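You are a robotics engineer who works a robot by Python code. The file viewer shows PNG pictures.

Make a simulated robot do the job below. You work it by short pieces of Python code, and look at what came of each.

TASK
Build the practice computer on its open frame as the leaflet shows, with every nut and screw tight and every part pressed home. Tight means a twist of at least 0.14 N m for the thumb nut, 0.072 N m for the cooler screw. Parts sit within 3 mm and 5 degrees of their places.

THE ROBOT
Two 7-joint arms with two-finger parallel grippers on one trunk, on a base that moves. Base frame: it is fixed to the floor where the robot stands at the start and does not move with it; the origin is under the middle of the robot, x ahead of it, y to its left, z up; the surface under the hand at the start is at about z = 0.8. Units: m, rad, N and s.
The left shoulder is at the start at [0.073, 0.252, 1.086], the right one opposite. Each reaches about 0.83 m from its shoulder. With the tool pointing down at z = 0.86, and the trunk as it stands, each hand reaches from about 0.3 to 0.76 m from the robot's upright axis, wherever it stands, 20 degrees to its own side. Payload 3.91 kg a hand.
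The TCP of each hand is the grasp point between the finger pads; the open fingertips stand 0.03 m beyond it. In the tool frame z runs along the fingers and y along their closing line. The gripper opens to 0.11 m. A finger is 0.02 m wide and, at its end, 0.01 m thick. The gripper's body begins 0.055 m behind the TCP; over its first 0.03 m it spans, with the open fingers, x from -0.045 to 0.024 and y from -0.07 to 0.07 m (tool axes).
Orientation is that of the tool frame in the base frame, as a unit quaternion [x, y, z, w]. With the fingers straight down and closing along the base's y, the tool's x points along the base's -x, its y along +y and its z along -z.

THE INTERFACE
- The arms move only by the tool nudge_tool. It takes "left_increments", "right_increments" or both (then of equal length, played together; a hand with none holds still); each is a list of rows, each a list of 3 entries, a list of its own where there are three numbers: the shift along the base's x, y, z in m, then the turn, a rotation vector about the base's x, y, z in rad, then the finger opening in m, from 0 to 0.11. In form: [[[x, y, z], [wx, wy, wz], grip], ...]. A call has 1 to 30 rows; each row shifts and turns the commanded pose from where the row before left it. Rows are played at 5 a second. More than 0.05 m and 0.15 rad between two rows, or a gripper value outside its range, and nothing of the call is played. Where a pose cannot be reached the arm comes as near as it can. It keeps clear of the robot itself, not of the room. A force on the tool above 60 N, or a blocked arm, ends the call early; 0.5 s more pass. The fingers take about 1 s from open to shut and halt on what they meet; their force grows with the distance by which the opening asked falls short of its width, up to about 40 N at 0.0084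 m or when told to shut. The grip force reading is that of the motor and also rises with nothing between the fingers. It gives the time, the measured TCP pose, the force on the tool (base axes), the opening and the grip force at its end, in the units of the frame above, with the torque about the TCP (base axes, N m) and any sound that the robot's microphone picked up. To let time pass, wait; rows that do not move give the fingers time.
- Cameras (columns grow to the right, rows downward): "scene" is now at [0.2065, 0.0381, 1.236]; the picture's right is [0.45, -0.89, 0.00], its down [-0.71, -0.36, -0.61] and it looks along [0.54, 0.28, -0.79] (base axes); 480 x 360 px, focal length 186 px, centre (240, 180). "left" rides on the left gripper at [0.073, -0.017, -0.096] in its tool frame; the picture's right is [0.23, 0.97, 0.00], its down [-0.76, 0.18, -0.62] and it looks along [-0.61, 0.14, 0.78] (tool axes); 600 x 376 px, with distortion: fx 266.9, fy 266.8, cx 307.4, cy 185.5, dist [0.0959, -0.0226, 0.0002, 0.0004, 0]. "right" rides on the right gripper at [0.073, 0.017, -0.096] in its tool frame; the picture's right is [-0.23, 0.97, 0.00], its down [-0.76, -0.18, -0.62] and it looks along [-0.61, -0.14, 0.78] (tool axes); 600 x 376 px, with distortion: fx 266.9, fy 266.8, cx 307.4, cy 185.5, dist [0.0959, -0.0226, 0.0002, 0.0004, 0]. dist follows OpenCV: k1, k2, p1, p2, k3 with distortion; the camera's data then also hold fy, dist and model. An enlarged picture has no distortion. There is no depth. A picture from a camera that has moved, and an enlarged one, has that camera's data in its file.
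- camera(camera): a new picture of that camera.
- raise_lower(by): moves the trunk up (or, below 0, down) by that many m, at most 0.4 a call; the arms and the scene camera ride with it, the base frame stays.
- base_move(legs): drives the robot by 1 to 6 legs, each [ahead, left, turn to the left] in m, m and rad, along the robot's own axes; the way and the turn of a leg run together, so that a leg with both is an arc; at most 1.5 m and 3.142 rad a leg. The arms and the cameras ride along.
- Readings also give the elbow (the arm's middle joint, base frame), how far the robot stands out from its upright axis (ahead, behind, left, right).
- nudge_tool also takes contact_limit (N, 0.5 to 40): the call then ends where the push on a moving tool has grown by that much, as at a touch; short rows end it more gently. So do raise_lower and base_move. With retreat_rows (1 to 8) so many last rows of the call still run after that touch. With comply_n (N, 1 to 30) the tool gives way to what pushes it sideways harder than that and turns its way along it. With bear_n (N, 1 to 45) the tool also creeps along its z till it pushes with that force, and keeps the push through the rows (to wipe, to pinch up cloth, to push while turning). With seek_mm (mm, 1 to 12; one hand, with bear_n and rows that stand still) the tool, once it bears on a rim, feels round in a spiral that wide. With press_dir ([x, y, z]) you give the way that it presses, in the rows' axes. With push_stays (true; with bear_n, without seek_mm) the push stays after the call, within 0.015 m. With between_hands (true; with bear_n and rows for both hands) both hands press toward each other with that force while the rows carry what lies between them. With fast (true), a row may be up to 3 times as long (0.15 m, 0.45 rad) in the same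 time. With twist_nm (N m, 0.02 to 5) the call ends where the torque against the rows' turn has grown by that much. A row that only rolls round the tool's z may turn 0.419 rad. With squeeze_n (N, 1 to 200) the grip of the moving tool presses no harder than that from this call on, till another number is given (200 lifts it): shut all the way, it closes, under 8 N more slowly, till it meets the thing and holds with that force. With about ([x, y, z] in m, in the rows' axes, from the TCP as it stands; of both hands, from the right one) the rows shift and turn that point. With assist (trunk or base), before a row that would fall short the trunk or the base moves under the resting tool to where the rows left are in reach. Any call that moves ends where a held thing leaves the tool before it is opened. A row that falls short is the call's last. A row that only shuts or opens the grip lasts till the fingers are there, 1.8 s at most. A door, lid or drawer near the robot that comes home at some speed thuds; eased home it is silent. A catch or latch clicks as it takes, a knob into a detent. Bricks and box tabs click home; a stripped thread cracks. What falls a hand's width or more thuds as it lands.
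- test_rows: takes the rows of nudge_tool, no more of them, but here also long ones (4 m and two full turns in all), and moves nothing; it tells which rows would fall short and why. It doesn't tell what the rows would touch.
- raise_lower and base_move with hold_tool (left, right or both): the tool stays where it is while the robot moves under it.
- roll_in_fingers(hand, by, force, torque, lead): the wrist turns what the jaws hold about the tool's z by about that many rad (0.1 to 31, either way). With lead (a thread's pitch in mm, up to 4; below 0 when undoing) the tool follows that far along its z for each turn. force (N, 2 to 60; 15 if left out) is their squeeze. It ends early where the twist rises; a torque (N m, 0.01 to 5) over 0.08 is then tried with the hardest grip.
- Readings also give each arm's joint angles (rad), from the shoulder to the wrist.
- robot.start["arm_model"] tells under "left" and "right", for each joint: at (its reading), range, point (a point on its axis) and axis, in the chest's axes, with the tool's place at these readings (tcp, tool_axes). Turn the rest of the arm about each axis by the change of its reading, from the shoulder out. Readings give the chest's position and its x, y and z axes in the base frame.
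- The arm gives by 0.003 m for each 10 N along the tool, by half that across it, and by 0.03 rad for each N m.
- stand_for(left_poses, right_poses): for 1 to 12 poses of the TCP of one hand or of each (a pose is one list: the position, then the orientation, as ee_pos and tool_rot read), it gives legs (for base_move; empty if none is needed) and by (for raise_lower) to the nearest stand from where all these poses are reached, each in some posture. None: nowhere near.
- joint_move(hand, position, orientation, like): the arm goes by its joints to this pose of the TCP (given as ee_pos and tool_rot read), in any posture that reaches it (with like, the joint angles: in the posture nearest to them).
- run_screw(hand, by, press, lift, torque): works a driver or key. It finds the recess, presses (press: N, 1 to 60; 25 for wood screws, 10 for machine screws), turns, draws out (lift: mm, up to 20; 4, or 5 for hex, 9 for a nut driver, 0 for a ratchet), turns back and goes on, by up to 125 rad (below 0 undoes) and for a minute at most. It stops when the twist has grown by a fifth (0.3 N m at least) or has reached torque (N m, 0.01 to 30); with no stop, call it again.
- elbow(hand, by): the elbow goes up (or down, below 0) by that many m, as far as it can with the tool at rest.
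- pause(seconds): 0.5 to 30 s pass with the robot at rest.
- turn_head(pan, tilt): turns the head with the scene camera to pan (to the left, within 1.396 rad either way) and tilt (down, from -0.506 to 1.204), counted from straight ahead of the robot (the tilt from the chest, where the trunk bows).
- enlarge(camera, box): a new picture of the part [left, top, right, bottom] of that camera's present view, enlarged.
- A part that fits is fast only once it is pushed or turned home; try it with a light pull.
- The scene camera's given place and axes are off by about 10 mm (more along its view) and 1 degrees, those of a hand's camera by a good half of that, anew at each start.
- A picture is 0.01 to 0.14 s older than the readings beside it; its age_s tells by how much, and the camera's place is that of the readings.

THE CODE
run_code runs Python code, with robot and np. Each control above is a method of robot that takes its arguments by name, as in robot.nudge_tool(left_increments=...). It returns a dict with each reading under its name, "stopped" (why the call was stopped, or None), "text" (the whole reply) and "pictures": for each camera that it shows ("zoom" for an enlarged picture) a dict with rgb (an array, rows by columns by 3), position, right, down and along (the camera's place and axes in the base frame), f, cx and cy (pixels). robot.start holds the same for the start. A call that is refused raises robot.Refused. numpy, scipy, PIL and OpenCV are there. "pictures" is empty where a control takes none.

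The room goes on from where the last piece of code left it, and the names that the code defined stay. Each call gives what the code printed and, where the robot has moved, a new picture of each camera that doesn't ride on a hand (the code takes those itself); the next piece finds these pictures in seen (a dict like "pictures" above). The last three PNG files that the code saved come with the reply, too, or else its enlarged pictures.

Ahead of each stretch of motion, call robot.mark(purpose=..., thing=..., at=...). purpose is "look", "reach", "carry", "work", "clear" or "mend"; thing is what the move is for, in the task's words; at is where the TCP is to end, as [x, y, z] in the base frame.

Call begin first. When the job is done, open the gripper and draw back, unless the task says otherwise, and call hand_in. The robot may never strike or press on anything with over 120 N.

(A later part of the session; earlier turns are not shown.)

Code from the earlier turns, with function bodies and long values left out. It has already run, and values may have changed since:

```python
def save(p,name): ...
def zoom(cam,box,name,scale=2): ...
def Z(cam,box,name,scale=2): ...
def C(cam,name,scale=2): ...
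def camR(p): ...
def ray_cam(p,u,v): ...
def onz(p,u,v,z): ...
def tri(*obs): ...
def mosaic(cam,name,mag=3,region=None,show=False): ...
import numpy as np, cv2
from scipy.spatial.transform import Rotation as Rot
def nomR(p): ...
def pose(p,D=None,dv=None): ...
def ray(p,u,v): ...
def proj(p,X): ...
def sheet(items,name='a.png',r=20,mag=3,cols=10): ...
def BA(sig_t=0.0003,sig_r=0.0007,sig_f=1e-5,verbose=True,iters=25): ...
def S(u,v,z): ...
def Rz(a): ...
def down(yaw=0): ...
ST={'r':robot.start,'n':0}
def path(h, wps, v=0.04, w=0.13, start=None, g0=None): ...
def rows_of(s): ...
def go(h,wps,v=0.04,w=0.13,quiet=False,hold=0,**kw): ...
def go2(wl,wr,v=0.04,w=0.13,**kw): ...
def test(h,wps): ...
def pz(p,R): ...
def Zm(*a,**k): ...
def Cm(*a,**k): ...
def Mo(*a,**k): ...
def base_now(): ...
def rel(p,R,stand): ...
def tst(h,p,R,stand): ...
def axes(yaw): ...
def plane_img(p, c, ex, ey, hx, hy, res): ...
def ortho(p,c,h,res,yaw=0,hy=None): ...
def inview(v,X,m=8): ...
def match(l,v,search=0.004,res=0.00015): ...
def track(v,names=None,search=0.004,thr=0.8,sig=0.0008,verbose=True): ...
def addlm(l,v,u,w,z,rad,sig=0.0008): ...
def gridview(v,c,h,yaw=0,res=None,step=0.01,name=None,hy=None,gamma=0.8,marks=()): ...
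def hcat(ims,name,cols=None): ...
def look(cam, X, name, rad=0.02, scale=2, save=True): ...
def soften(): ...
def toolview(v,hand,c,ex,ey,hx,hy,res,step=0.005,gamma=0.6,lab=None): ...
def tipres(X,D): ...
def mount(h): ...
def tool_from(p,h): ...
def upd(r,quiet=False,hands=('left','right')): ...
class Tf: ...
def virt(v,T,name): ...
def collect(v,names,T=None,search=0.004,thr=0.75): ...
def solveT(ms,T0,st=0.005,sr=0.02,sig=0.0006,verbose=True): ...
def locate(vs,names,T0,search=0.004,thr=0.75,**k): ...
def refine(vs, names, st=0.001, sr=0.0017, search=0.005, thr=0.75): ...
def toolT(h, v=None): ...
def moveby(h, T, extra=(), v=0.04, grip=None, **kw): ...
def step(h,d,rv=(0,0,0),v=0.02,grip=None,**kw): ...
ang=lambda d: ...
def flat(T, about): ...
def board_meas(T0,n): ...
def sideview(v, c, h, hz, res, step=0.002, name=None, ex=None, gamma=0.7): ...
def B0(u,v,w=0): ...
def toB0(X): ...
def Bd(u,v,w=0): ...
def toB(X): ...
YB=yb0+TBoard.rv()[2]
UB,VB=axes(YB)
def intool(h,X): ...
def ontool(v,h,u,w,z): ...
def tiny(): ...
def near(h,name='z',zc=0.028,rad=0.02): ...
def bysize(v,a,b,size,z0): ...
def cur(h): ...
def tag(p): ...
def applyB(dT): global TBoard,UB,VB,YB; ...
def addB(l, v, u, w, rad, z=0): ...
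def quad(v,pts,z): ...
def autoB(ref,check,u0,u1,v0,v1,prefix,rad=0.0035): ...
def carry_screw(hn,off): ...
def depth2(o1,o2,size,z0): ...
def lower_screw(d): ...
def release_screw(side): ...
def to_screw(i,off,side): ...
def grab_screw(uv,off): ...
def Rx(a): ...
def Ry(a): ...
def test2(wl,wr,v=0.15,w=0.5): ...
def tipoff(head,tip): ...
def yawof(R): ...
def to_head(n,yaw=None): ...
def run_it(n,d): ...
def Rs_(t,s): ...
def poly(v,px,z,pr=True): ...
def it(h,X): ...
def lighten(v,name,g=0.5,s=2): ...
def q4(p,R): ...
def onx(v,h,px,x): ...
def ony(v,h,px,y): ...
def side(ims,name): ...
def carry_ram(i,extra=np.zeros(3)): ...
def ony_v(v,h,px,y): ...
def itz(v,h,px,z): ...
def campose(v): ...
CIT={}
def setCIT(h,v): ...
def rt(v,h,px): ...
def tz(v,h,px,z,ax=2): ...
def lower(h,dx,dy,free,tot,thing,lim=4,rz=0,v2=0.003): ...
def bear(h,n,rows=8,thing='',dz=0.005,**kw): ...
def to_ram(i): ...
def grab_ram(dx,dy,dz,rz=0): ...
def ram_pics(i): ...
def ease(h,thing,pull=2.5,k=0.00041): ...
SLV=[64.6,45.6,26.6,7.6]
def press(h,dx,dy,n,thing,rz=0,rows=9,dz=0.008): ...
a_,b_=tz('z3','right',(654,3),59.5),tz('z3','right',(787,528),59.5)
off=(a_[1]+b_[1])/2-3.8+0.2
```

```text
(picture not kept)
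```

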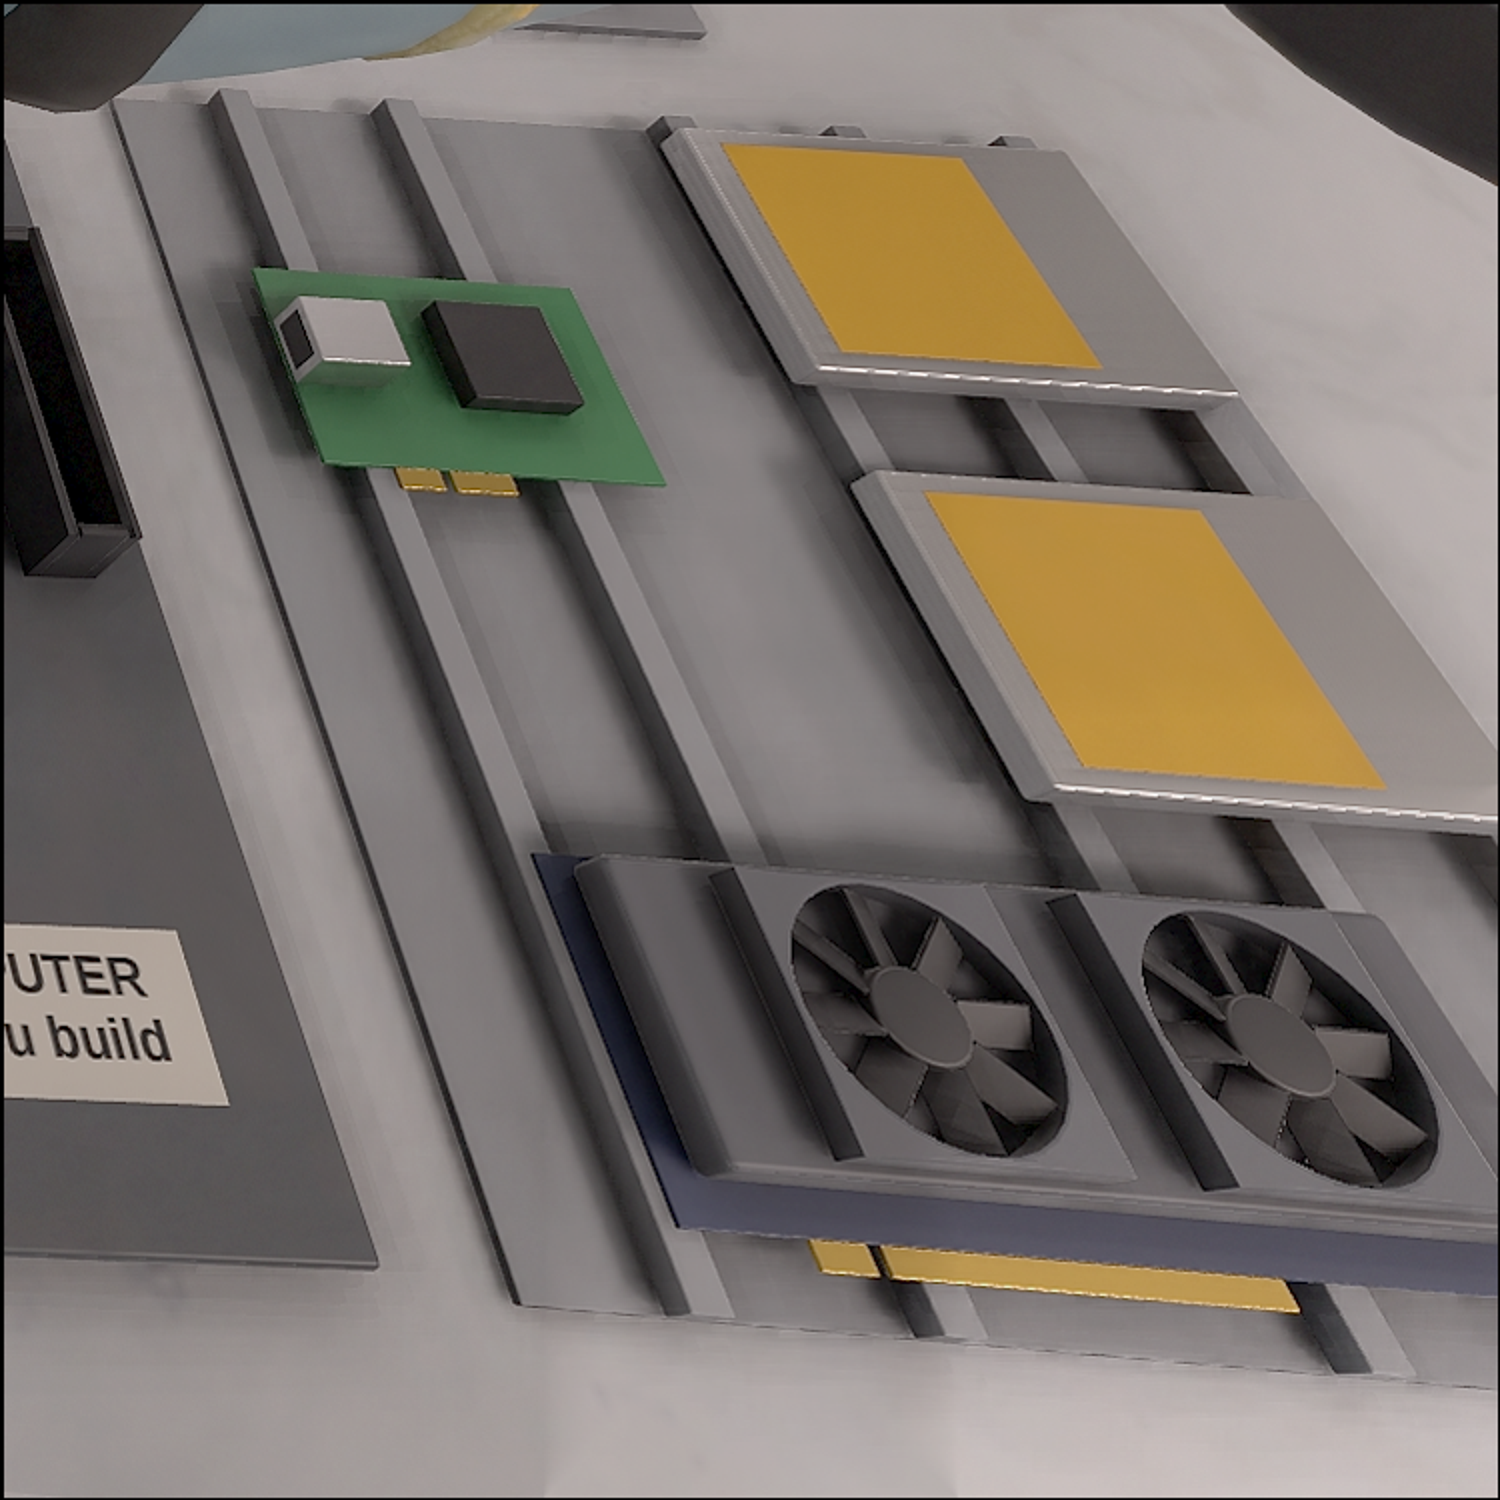

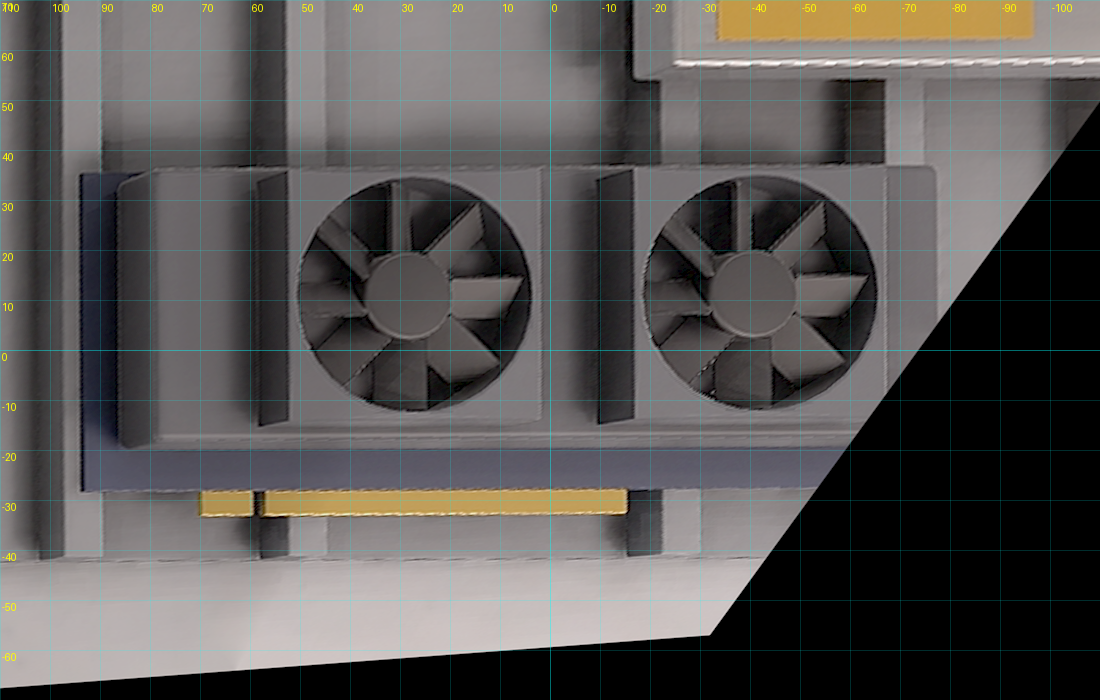

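```python
UG,VG=axes(8.2)[0],axes(8.2)[1]
G0=np.array([0.455,-0.155,0.812])
gG=G0+UG*0.0073+VG*(-0.020); gG[2]=0.8455
Rho=Rz(YB)*Rx(90)*down(0)
def card_ho(c):   # c: point on card's back face, at right grip x, mid height
    return c
HOc=np.array([0.54,0.10,0.96])
pr,Rr=cur('right')
wr=[(pr+[0,0,0.02],None,0.0085),(pr+[0.0,-0.06,0.07],down(-5),0.03),(gG+[0.01,0.06,0.10],down(-70),0.062),(gG+[0,0,0.04],down(-81.8),0.062),(gG,None,None),(gG+[0,0,0.06],None,None),
    (np.array([0.52,-0.06,0.96]),Rz(-35)*Rx(35)*down(0),None),(HOc-0.03*VB,Rho,None)]
print(test('right',wr))
pl,Rl=cur('left')
wl=[(HOc-0.045*UB+[0,0.03,0.12],down(YB),0.04),(HOc-0.045*UB+[0,0,0.04],down(YB),0.04),(HOc-0.045*UB+[0,0.05,0.06],down(YB),0.04),(Bd(60,135,130),down(YB-90),None),(Bd(42,135,82),down(YB-90),None)]
print(test('left',wl))
```

```text
right hand would fall short: row 8 (row 8: joint 7 at its end (1 is at the shoulder); short by 0.041 m and 0.384 rad; another posture of the arm reaches the last pose; with assist the robot looks for a place from which the rows are in reach)
left hand would fall short: row 1, 2, 3, 4, 5, 6 (row 1: the arm would meet the other arm; short by 0.166 m and 0.035 rad; another posture of the arm reaches the last pose; with assist the robot looks for a place from which the rows are in reach)
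at 931 s; pictures: scene
```

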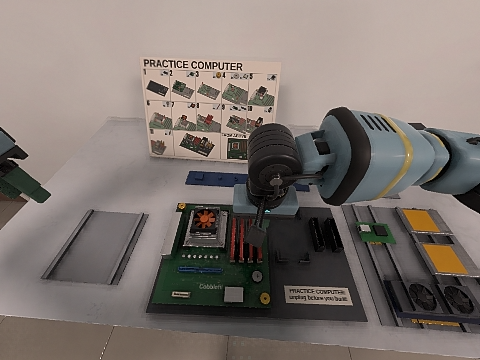

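```python
print(ST['r']['right_joint angles'], ST['r']['left_joint angles'])
am=robot.start['arm_model']; print([ (j['range']) for j in (am['right']['joints'] if 'joints' in am['right'] else [])] or am['right'].keys())
def ho_poses(c,psi,rho):
    Rr_=Rz(psi)*Rx(rho)*down(0)
    # left tool: z = -y_r (down the card), x = x_r
    xl=Rr_.apply([1,0,0]); zl_=-Rr_.apply([0,1,0]); Rl_=Rot.from_matrix(np.array([xl,np.cross(zl_,xl),zl_]).T)
    pl_=c+Rr_.apply([0.045,0.027+0.012,0.025])
    return Rr_,pl_,Rl_
for psi in (-20,10,40):
  for rho in (50,70,90):
    c=np.array([0.54,0.06,0.97]); Rr_,pl_,Rl_=ho_poses(c,psi,rho)
    wr2=wr[:6]+[(np.array([0.51,-0.08,0.96]),Rz((psi-82)/2)*Rx(rho*0.4)*down(0),None),(c,Rr_,None)]
    print(psi,rho,test('right',wr2)[:130])
```

```text
[2.061, 0.443, -1.573, 2.005, -1.618, 1.569, -1.539] [2.019, 1.223, -1.121, 2.079, 1.726, -1.908, 0.705]
dict_keys(['at', 'range', 'point', 'axis', 'slides', 'tcp', 'tool_axes'])
-20 50 every row is in reach
-20 70 right hand would fall short: row 7, 8 (row 7: joint 4 at its end (1 is at the shoulder); short by 0.062 m and 0.401 rad; another p
-20 90 right hand would fall short: row 7, 8 (row 7: joint 4 at its end (1 is at the shoulder); short by 0.078 m and 0.559 rad; another p
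10 50 every row is in reach
10 70 every row is in reach
10 90 right hand would fall short: row 8 (row 8: joint 3, 7 at its end (1 is at the shoulder); short by 0.038 m and 0.332 rad; another p
40 50 every row is in reach
40 70 every row is in reach
40 90 every row is in reach
at 931 s; pictures: scene
```

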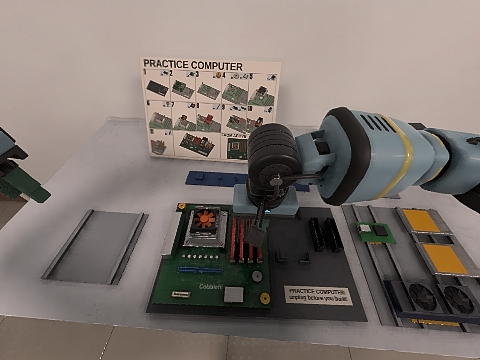

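```python
pr,Rr=cur('right')
robot.mark(purpose='clear',thing='memory stick',at=(pr+[0,0,0.03]).tolist())
go('right',[(pr+[0,0,0.0005],None,0.0085,0.00025),(pr+[0,0,0.02],None,0.0085,0.01)],quiet=True)
robot.mark(purpose='reach',thing='graphics card',at=gG.tolist())
go('right',[(pr+[0.0,-0.06,0.07],down(-5),0.03),(gG+[0.01,0.06,0.09],down(-70),0.064),(gG+[0,0,0.03],down(-81.8),0.064,0.02)])
print(ST['r']['right_joint angles'])
Mo('right','Rk',3,region=(50,0,550,290),show=False); tiny()
lighten('Rk','a',0.55,s=1); look('scene',Bd(135,40,15),'zs',0.085)
```

```text
t=936.4 stopped=None
 right p=[ 0.4666 -0.1738  0.8746] rv=[  0.15   0.2  -81.8 ] w=0.0636 ff=0.0 F=[ 0.6 -0.7 -0.2] M=[ 0.03  0.   -0.01]
 err [ 1.5 -0.  -0.9] [ 0.23  0.04 -0.  ]
[2.044, 1.826, -1.609, 2.433, -1.632, 1.492, -0.887]
at 936 s; pictures: scene, tiny.png, a.png, zs.png
```

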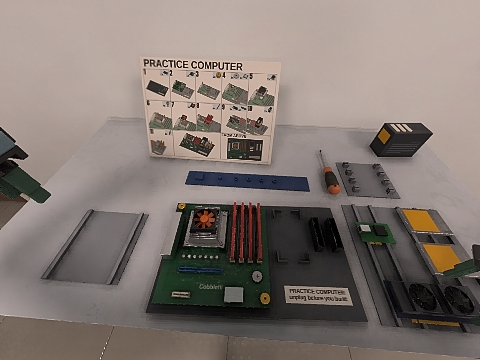

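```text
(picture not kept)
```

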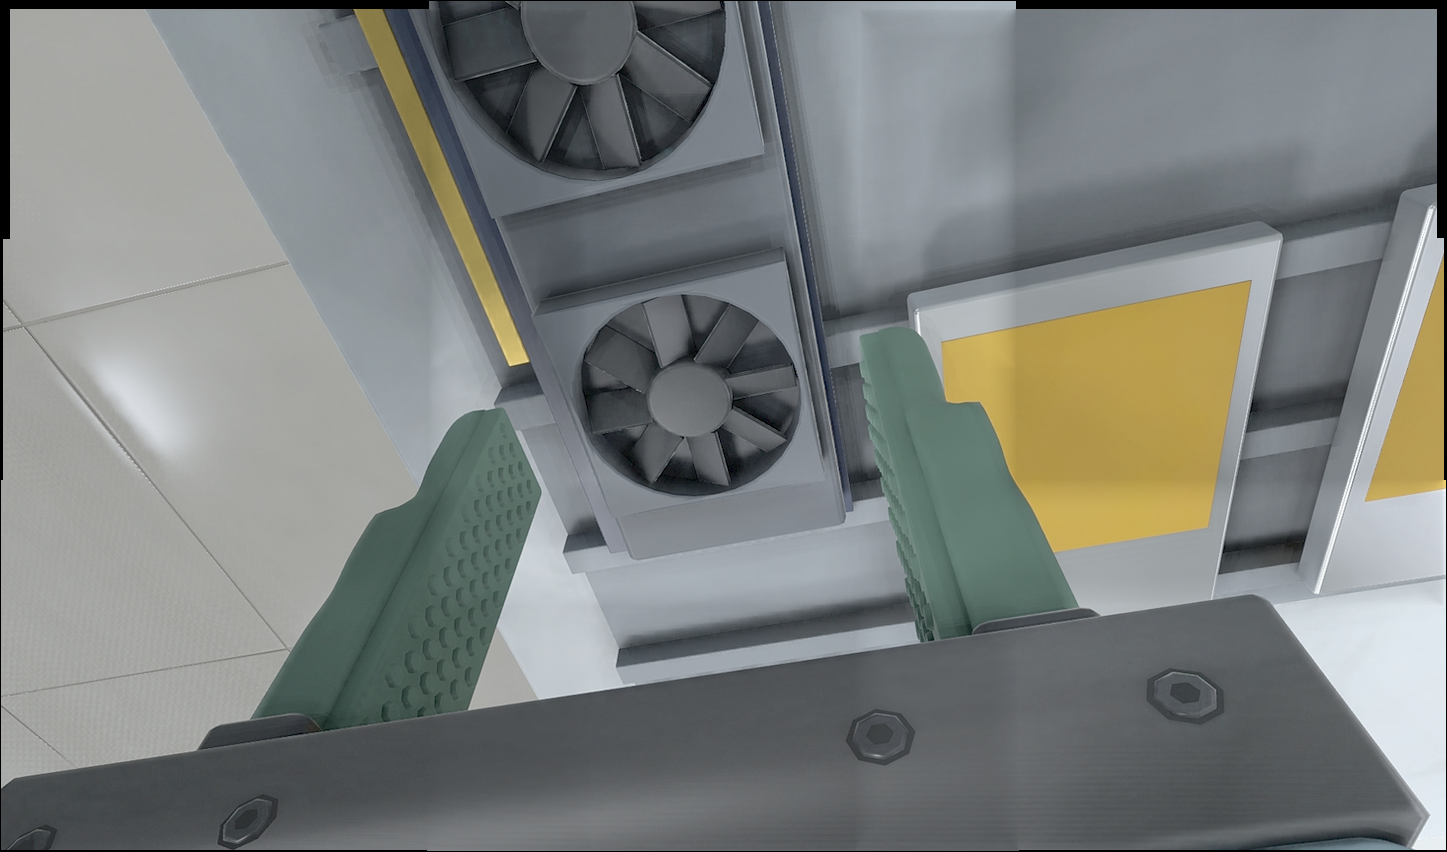

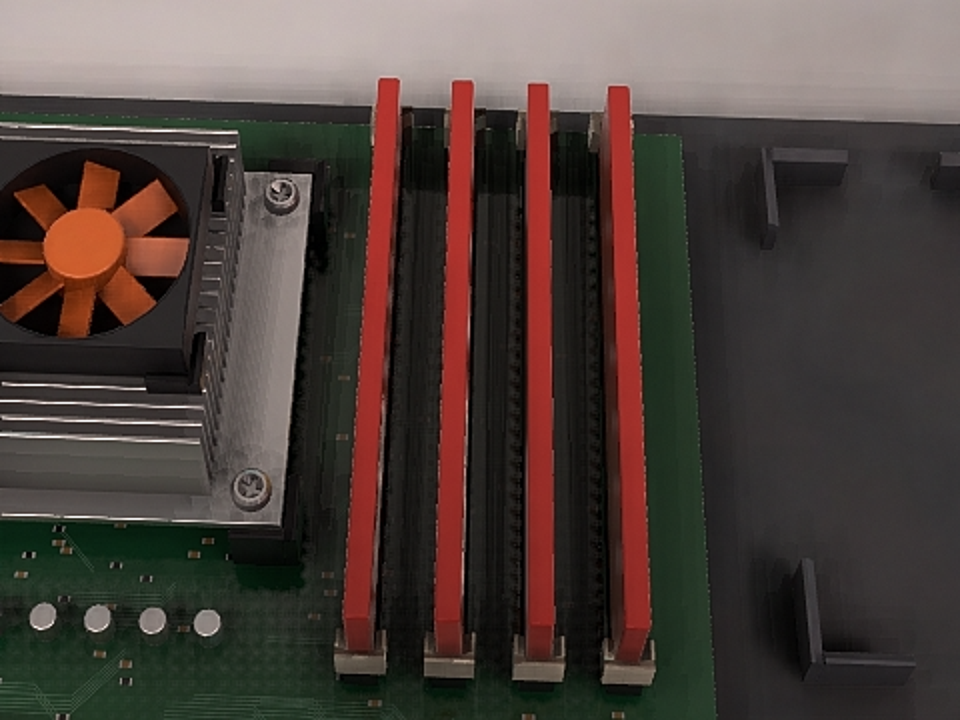

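```python
Mo('scene','Sj',5,region=(140,110,480,335),show=False); tiny()
def toG(X): d_=np.asarray(X)-G0; return np.array([d_@UG*1000,d_@VG*1000,X[2]*1000]).round(2)
for nm,a_,b_ in [('tab rn',(1300,1312),(510,366)),('f1 rn',(1137,1180),(492,218)),('f1 rf',(985,884),(764,153)),('f2 ln',(1238,1188),(533,316)),('f2 lf',(1078,895),(786,260)),('f2 lf bot',(1046,905),(781,248)),('f2 ln bot',(1203,1190),(543,301)),('drv ln',(1085,765),(942,342)),('drv lf',(925,491),(1251,281)),('drv rf',(1202,510),(1208,527))]:
    X_,e_=tri(('Si',a_[0]/2-.25,a_[1]/2-.25),('Rk',*b_)); print(nm,toG(X_),(e_*1000).round(2),it('right',X_))
look('right',gG+[0,0,-0.025],'z',0.04,save=False); lighten('z','a',0.5)
```

```text
tab rn [-32.73 -16.14 811.26] [0.38 0.38] [  3.83 -41.48  63.37]
f1 rn [-17.08  18.28 830.14] [0.34 0.34] [ 38.33 -25.83  44.62]
f1 rf [ 30.99  18.66 831.4 ] [0.38 0.38] [38.71 22.24 43.36]
f2 ln [-16.91   0.01 829.66] [0.37 0.37] [ 20.05 -25.66  45.03]
f2 lf [ 30.99   0.1  830.01] [0.03 0.03] [20.15 22.24 44.67]
f2 lf bot [ 30.59  -0.18 821.84] [0.36 0.36] [19.83 21.84 52.84]
f2 ln bot [-16.52  -0.13 822.33] [0.34 0.34] [ 19.88 -25.27  52.36]
drv ln [ 59.21 -26.34 820.19] [0.46 0.46] [-6.33 50.46 54.38]
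drv lf [119.53 -27.51 818.5 ] [0.44 0.44] [ -7.5  110.78  56.05]
drv rf [119.7  -89.8  818.54] [0.41 0.41] [-69.8  110.96  55.76]
at 936 s; pictures: tiny.png, a.png
```

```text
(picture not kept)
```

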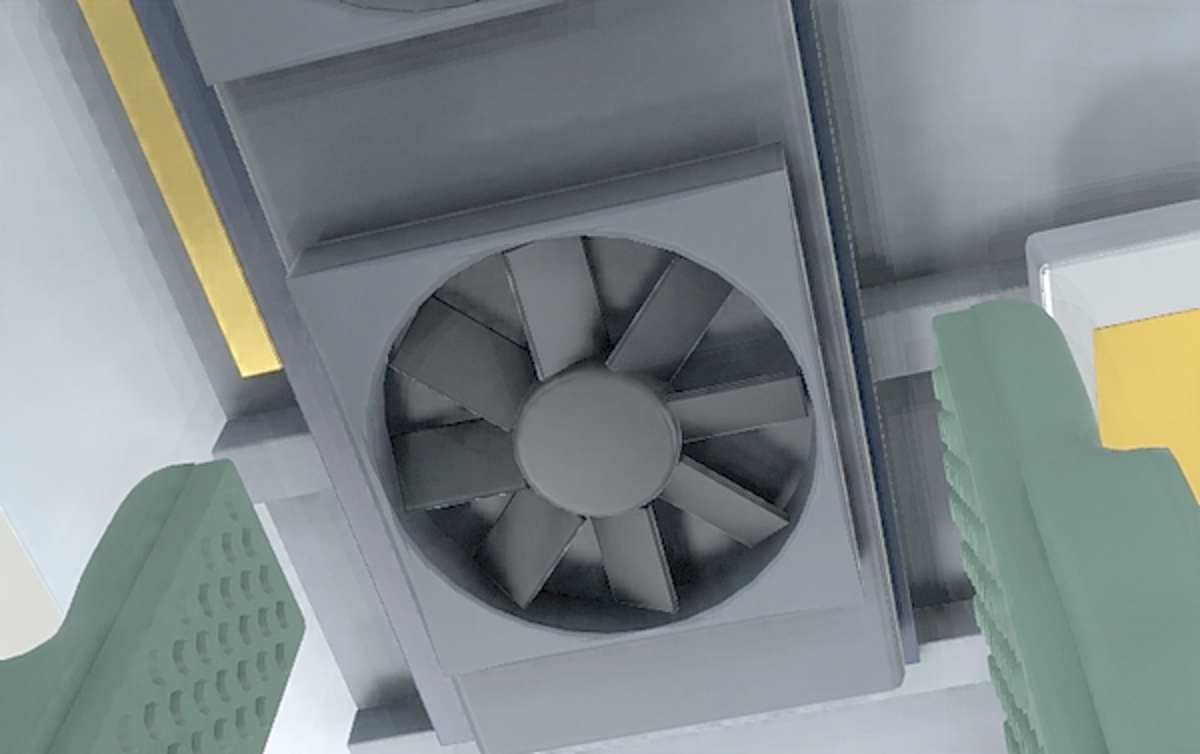

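```python
pr,Rr=cur('right'); d_=Rr.apply([0,-0.0017,0])
robot.mark(purpose='reach',thing='graphics card',at=(pr+d_-[0,0,0.029]).tolist())
go('right',[(pr+d_-[0,0,0.010],down(-81.8),0.064,0.005),(pr+d_-[0,0,0.029],None,0.061,0.005)],contact_limit=5)
near('right','z',0.03,0.045); lighten('z','z',0.55)
```

```text
t=938.1 stopped=None
 right p=[ 0.4638 -0.1736  0.8472] rv=[ -0.11  -0.04 -81.82] w=0.0618 ff=0.1 F=[-0.2 -0.6  0.2] M=[0.03 0.05 0.  ]
 err [-1.1  0.4  1.6] [-0.1   0.04 -0.02]
at 938 s; pictures: scene, z.png
```

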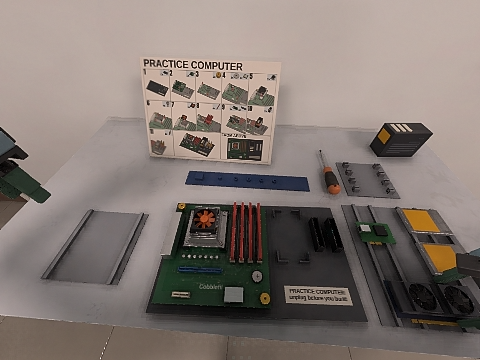

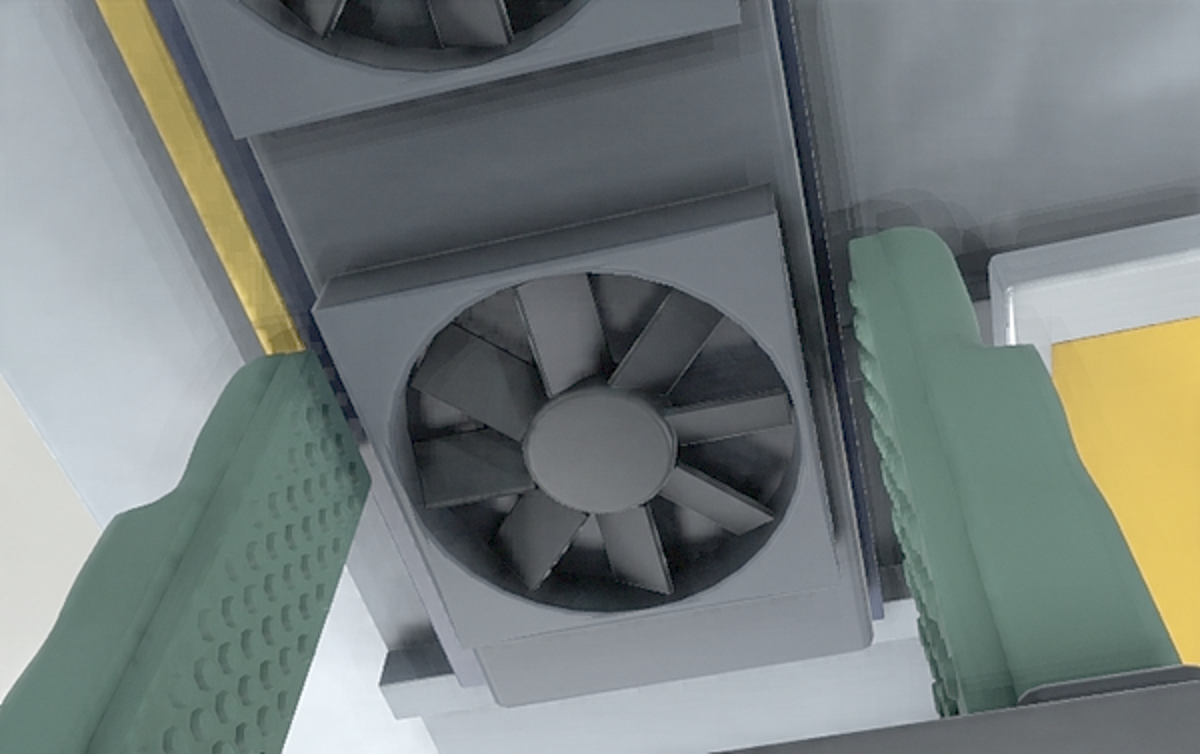

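```python
for z in (15,16,17,18):
    Q=[tz('z','right',q,z) for q in [(313,312),(777,213),(840,584),(462,649),(236,139),(740,23)]]; print(z,Q, Q[1][1]-Q[0][1], Q[1][0]-Q[2][0])
```

```text
15 [array([ 21.01, -22.96,  15.  ]), array([21.37, 24.45, 15.  ]), array([-25.79,  24.18,  15.  ]), array([-26.24, -23.03,  15.  ]), array([ 39.  , -22.98,  15.  ]), array([39.12, 24.15, 15.  ])] 47.41 47.16
16 [array([ 20.57, -23.39,  16.  ]), array([20.94, 24.44, 16.  ]), array([-26.64,  24.17,  16.  ]), array([-27.1 , -23.46,  16.  ]), array([ 38.72, -23.41,  16.  ]), array([38.85, 24.14, 16.  ])] 47.83 47.58
17 [array([ 20.13, -23.82,  17.  ]), array([20.5 , 24.44, 17.  ]), array([-27.5 ,  24.16,  17.  ]), array([-27.95, -23.89,  17.  ]), array([ 38.44, -23.84,  17.  ]), array([38.57, 24.13, 17.  ])] 48.260000000000005 48.0
18 [array([ 19.69, -24.25,  18.  ]), array([20.07, 24.43, 18.  ]), array([-28.35,  24.15,  18.  ]), array([-28.81, -24.31,  18.  ]), array([ 38.16, -24.27,  18.  ]), array([38.29, 24.12, 18.  ])] 48.68 48.42
at 938 s; pictures: none, as the robot has not moved
```

```python
step('right',[0.0002,0,-0.0013],v=0.002)
step('right',[0,0,0],grip=0.0,squeeze_n=200)
pr,Rr=cur('right')
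if 0.045<ST['r']['right_width']<0.058:
    robot.mark(purpose='carry',thing='graphics card',at=(pr+[0,0,0.04]).tolist())
    go('right',[(pr+[0,0,0.008],None,None,0.004),(pr+[0,0,0.04],None,None,0.012)],hold=0)
near('right','z',0.03,0.045); lighten('z','z',0.55)
```

```text
t=938.5 stopped=None
 right p=[ 0.4642 -0.1736  0.8469] rv=[ -0.04  -0.13 -81.9 ] w=0.0618 ff=0.0 F=[-0.3  0.4 -0.2] M=[-0.01  0.    0.  ]
 err [ 0.2 -0.1  1.1] [-0.01 -0.11 -0.08]
t=939.5 stopped=None
 right p=[ 0.4642 -0.1737  0.8469] rv=[ -0.03  -0.15 -81.9 ] w=0.0532 ff=39.9 F=[-0.5 -0.6  0.8] M=[ 0.11 -0.01  0.03]
 >> left_mean force: [0.13, 0.45, -0.32] | right_mean force: [-0.27, -0.12, 0.58]
 err [ 0.  -0.1  0. ] [-0.01 -0.02 -0.01]
t=941.0 stopped=None
 right p=[ 0.463  -0.174   0.8867] rv=[ -0.17  -0.22 -81.74] w=0.0532 ff=39.8 F=[ 0.  -0.8 -2.4] M=[-0.06 -0.03  0.  ]
 err [-1.3 -0.3 -0.2] [-0.13  0.03  0.16]
at 941 s; pictures: scene, z.png
```

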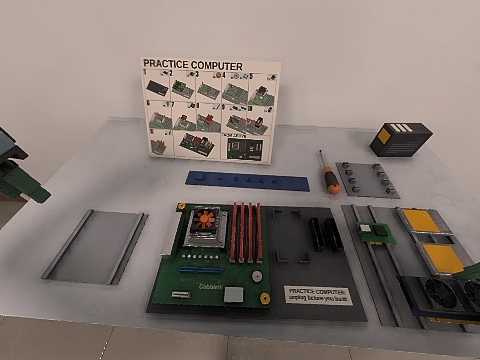

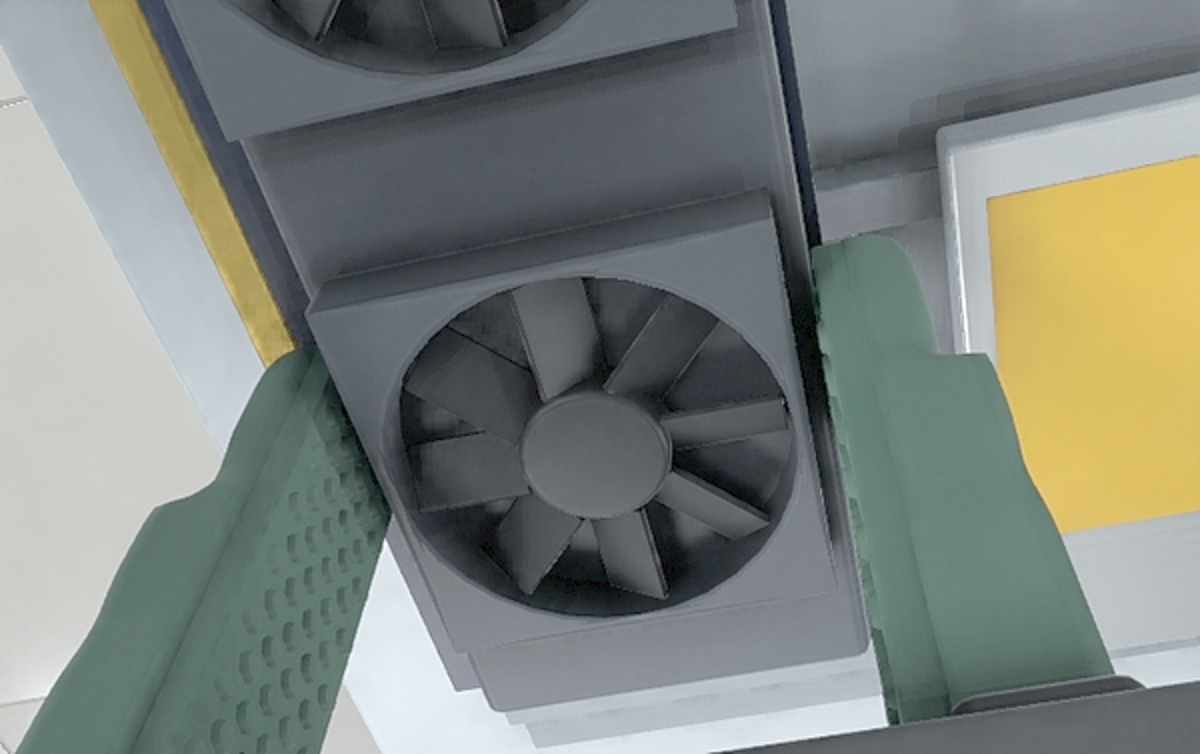

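```python
for z in (16,16.5):
    Q=[tz('z','right',q,z) for q in [(306,315),(773,218),(837,591),(455,655),(227,142),(736,27)]]; print(z,Q, Q[1][1]-Q[0][1], Q[1][0]-Q[2][0],Q[5][1]-Q[4][1])
def left_for(c,Rr_,off):
    xl=Rr_.apply([1,0,0]); zl_=-Rr_.apply([0,1,0]); Rl_=Rot.from_matrix(np.array([xl,np.cross(zl_,xl),zl_]).T)
    return c+Rr_.apply(np.array(off)*1e-3),Rl_
for c,psi,rho in [(np.array([0.56,0.10,0.97]),YB,55),(np.array([0.56,0.14,0.97]),YB,55),(np.array([0.56,0.14,0.97]),YB,65)]:
    Rr_=Rz(psi)*Rx(rho)*down(0)
    gl,Rgl=left_for(c,Rr_,[46,28+9,26.2]); prel,_=left_for(c,Rr_,[46,28+9+55,26.2])
    wr=[(np.array([0.52,-0.09,0.95]),Rz((psi-82)/2)*Rx(rho*0.35)*down(0),None),(c,Rr_,None)]
    wl=[(np.array([0.50,0.42,1.04]),Rz(psi)*Rx(-15)*down(0),0.04),(prel,Rgl,0.04)]
    print(gl,test2(wl+[(gl,Rgl,0.04)],wr+[(c,Rr_,None)]))
```

```text
16 [array([ 20.4 , -24.22,  16.  ]), array([20.52, 23.98, 16.  ]), array([-27.66,  23.67,  16.  ]), array([-27.89, -24.64,  16.  ]), array([ 38.64, -24.35,  16.  ]), array([38.59, 23.74, 16.  ])] 48.2 48.18 48.09
16.5 [array([ 20.18, -24.44,  16.5 ]), array([20.3 , 23.98, 16.5 ]), array([-28.09,  23.66,  16.5 ]), array([-28.32, -24.86,  16.5 ]), array([ 38.5 , -24.57,  16.5 ]), array([38.45, 23.73, 16.5 ])] 48.42 48.39 48.3
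[0.507  0.1335 0.9853] every row is in reach
[0.507  0.1735 0.9853] every row is in reach
[0.5076 0.1703 0.9925] every row is in reach
at 941 s; pictures: scene
```

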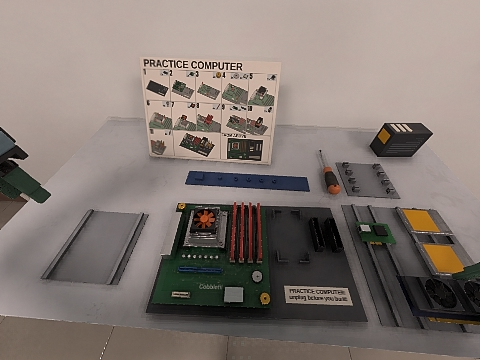

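```python
cH=np.array([0.56,0.14,0.97]); RrH=Rz(YB)*Rx(55)*down(0)
gl,Rgl=left_for(cH,RrH,[46,28+9,25.6]); prel,_=left_for(cH,RrH,[46,28+9+45,25.6])
wr=[(np.array([0.52,-0.09,0.95]),Rz((YB-82)/2)*Rx(55*0.35)*down(0),None),(cH,RrH,None)]
wl=[(np.array([0.49,0.42,1.05]),Rz(YB)*Rx(-18)*down(0),0.04),(prel,Rgl,0.04)]
robot.mark(purpose='carry',thing='graphics card',at=cH.tolist())
go2(wl,wr,v=0.035,w=0.11)
print(ST['r']['left_joint angles'],ST['r']['right_joint angles'])
look('left',gl+Rgl.apply([0,0,0.02]),'z',0.06,save=False); lighten('z','a',0.6)
near('right','z2',0.03,0.06); lighten('z2','z2',0.6)
look('scene',gl,'zs',0.09,save=False); lighten('zs','b',0.6)
```

```text
t=945.0 stopped=None
 left p=[0.5007 0.1981 1.0231] rv=[-34.81  -3.28  10.41] w=0.0398 ff=0.1 F=[-0.1  0.   0.2] M=[ 0.01 -0.03  0.01]
 right p=[0.5624 0.1407 0.9687] rv=[54.97  5.28  9.57] w=0.0532 ff=39.8 F=[ 0.4 -0.4 -1.2] M=[-0.01 -0.05  0.06]
 err left [-1.6 -0.3  0.6] [0.09 0.01 0.18]
 err right [ 2.4  0.7 -1.3] [ 0.1   0.26 -0.06]
[2.016, 0.298, -1.194, 1.963, 1.595, -1.318, 1.625] [2.009, 1.117, -1.499, 2.093, -0.962, 0.813, -2.396]
at 945 s; pictures: scene, a.png, z2.png, b.png
```

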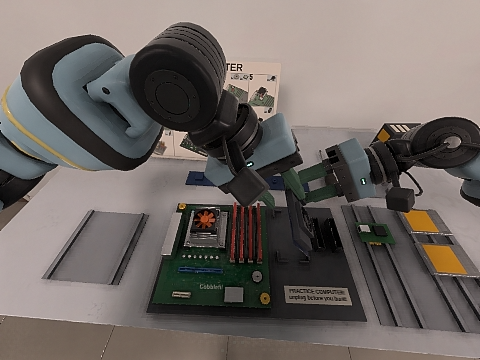

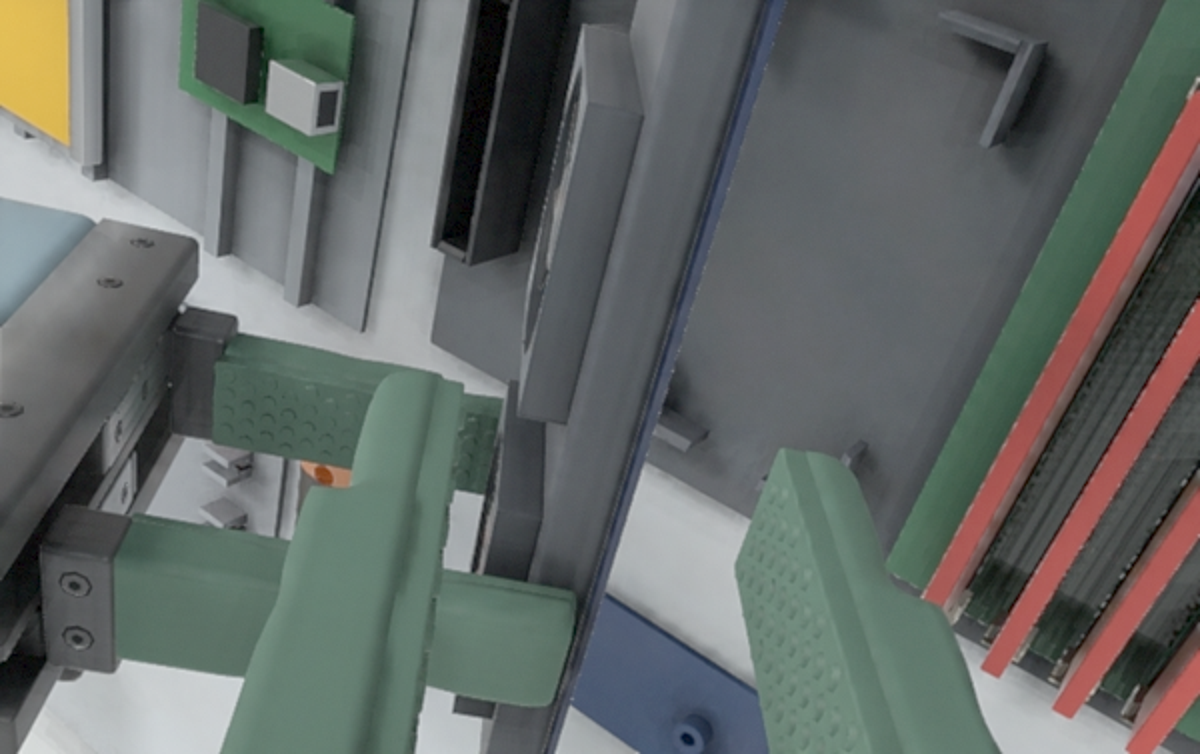

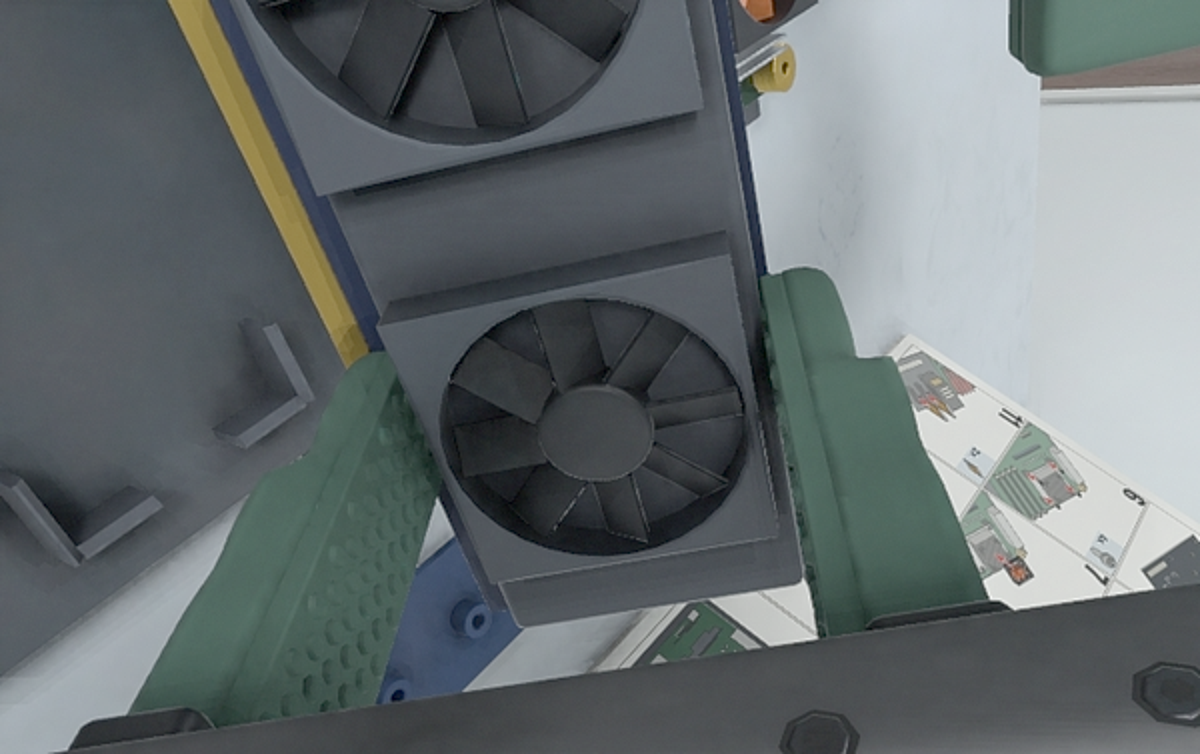

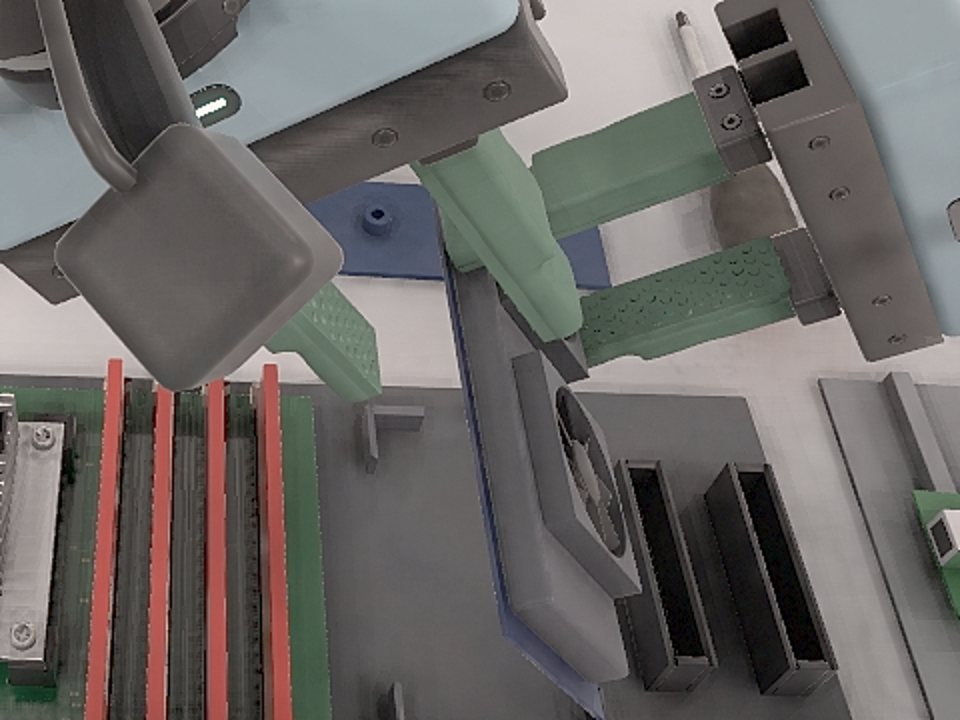

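```python
setCIT('left','z'); print(CIT['left'][0])
for z in (56,58,60):
    Q=[tz('z','left',q,z) for q in [(586,105),(519,416),(641,116),(566,421)]]; print(z,Q,Q[0][0]-Q[1][0],'pcb',[tz('z','left',q,z-4) for q in [(787,3),(557,750)]])
Tr_=toolT('right')
print('pred',[it('left',Tr_(np.array(q)*1e-3)) for q in [(86.7,23.8,15.7),(38.7,23.8,15.7),(86.7,28,35.5),(0,28,35.5)]])
print([tz('z2','right',q,15.7) for q in [(378,326),(728,254),(777,538),(497,585),(316,196),(702,109)]])
```

```text
[ 0.076  -0.0223 -0.0966]
56 [array([ 38.37, -11.68,  56.  ]), array([ -7.02, -11.25,  56.  ]), array([38.63, -4.54, 56.  ]), array([-6.27, -4.16, 56.  ])] 45.39 pcb [array([55.6,  8.4, 52. ]), array([-71.1 ,   8.86,  52.  ])]
58 [array([ 37.88, -11.54,  58.  ]), array([ -8.11, -11.11,  58.  ]), array([38.15, -4.3 , 58.  ]), array([-7.35, -3.92, 58.  ])] 45.99 pcb [array([55.32,  8.82, 54.  ]), array([-73.08,   9.28,  54.  ])]
60 [array([ 37.38, -11.4 ,  60.  ]), array([ -9.19, -10.96,  60.  ]), array([37.66, -4.07, 60.  ]), array([-8.42, -3.68, 60.  ])] 46.57 pcb [array([55.05,  9.23, 56.  ]), array([-75.05,   9.7 ,  56.  ])]
pred [array([36.64, -8.76, 59.14]), array([-11.36,  -8.81,  59.42]), array([36.6 , 11.03, 54.91]), array([-50.1 ,  10.95,  55.43])]
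[array([ 20.75, -23.94,  15.7 ]), array([20.76, 23.65, 15.7 ]), array([-27.67,  23.29,  15.7 ]), array([-27.92, -23.44,  15.7 ]), array([ 38.86, -24.4 ,  15.7 ]), array([38.78, 23.67, 15.7 ])]
at 945 s; pictures: none, as the robot has not moved
```

```python
pl,Rl=cur('left'); tg=pl+Rl.apply([-0.002,-0.0007,0.046])
robot.mark(purpose='reach',thing='graphics card',at=tg.tolist())
go('left',[(pl+Rl.apply([-0.002,-0.0007,0.02]),None,0.036,0.01),(tg,None,0.032,0.008)])
look('left',tg+Rl.apply([0.01,0,0.02]),'z',0.045,save=False); lighten('z','a',0.6)
near('right','z2',0.03,0.06); lighten('z2','z2',0.6)
```

```text
t=946.9 stopped=None
 left p=[0.5097 0.1716 0.9852] rv=[-34.72  -3.13  10.34] w=0.0315 ff=0.2 F=[-0.5  0.5 -0.3] M=[-0.01  0.04  0.  ]
 err [ 1.9 -0.4 -0.6] [ 0.08  0.13 -0.11]
at 947 s; pictures: scene, a.png, z2.png
```

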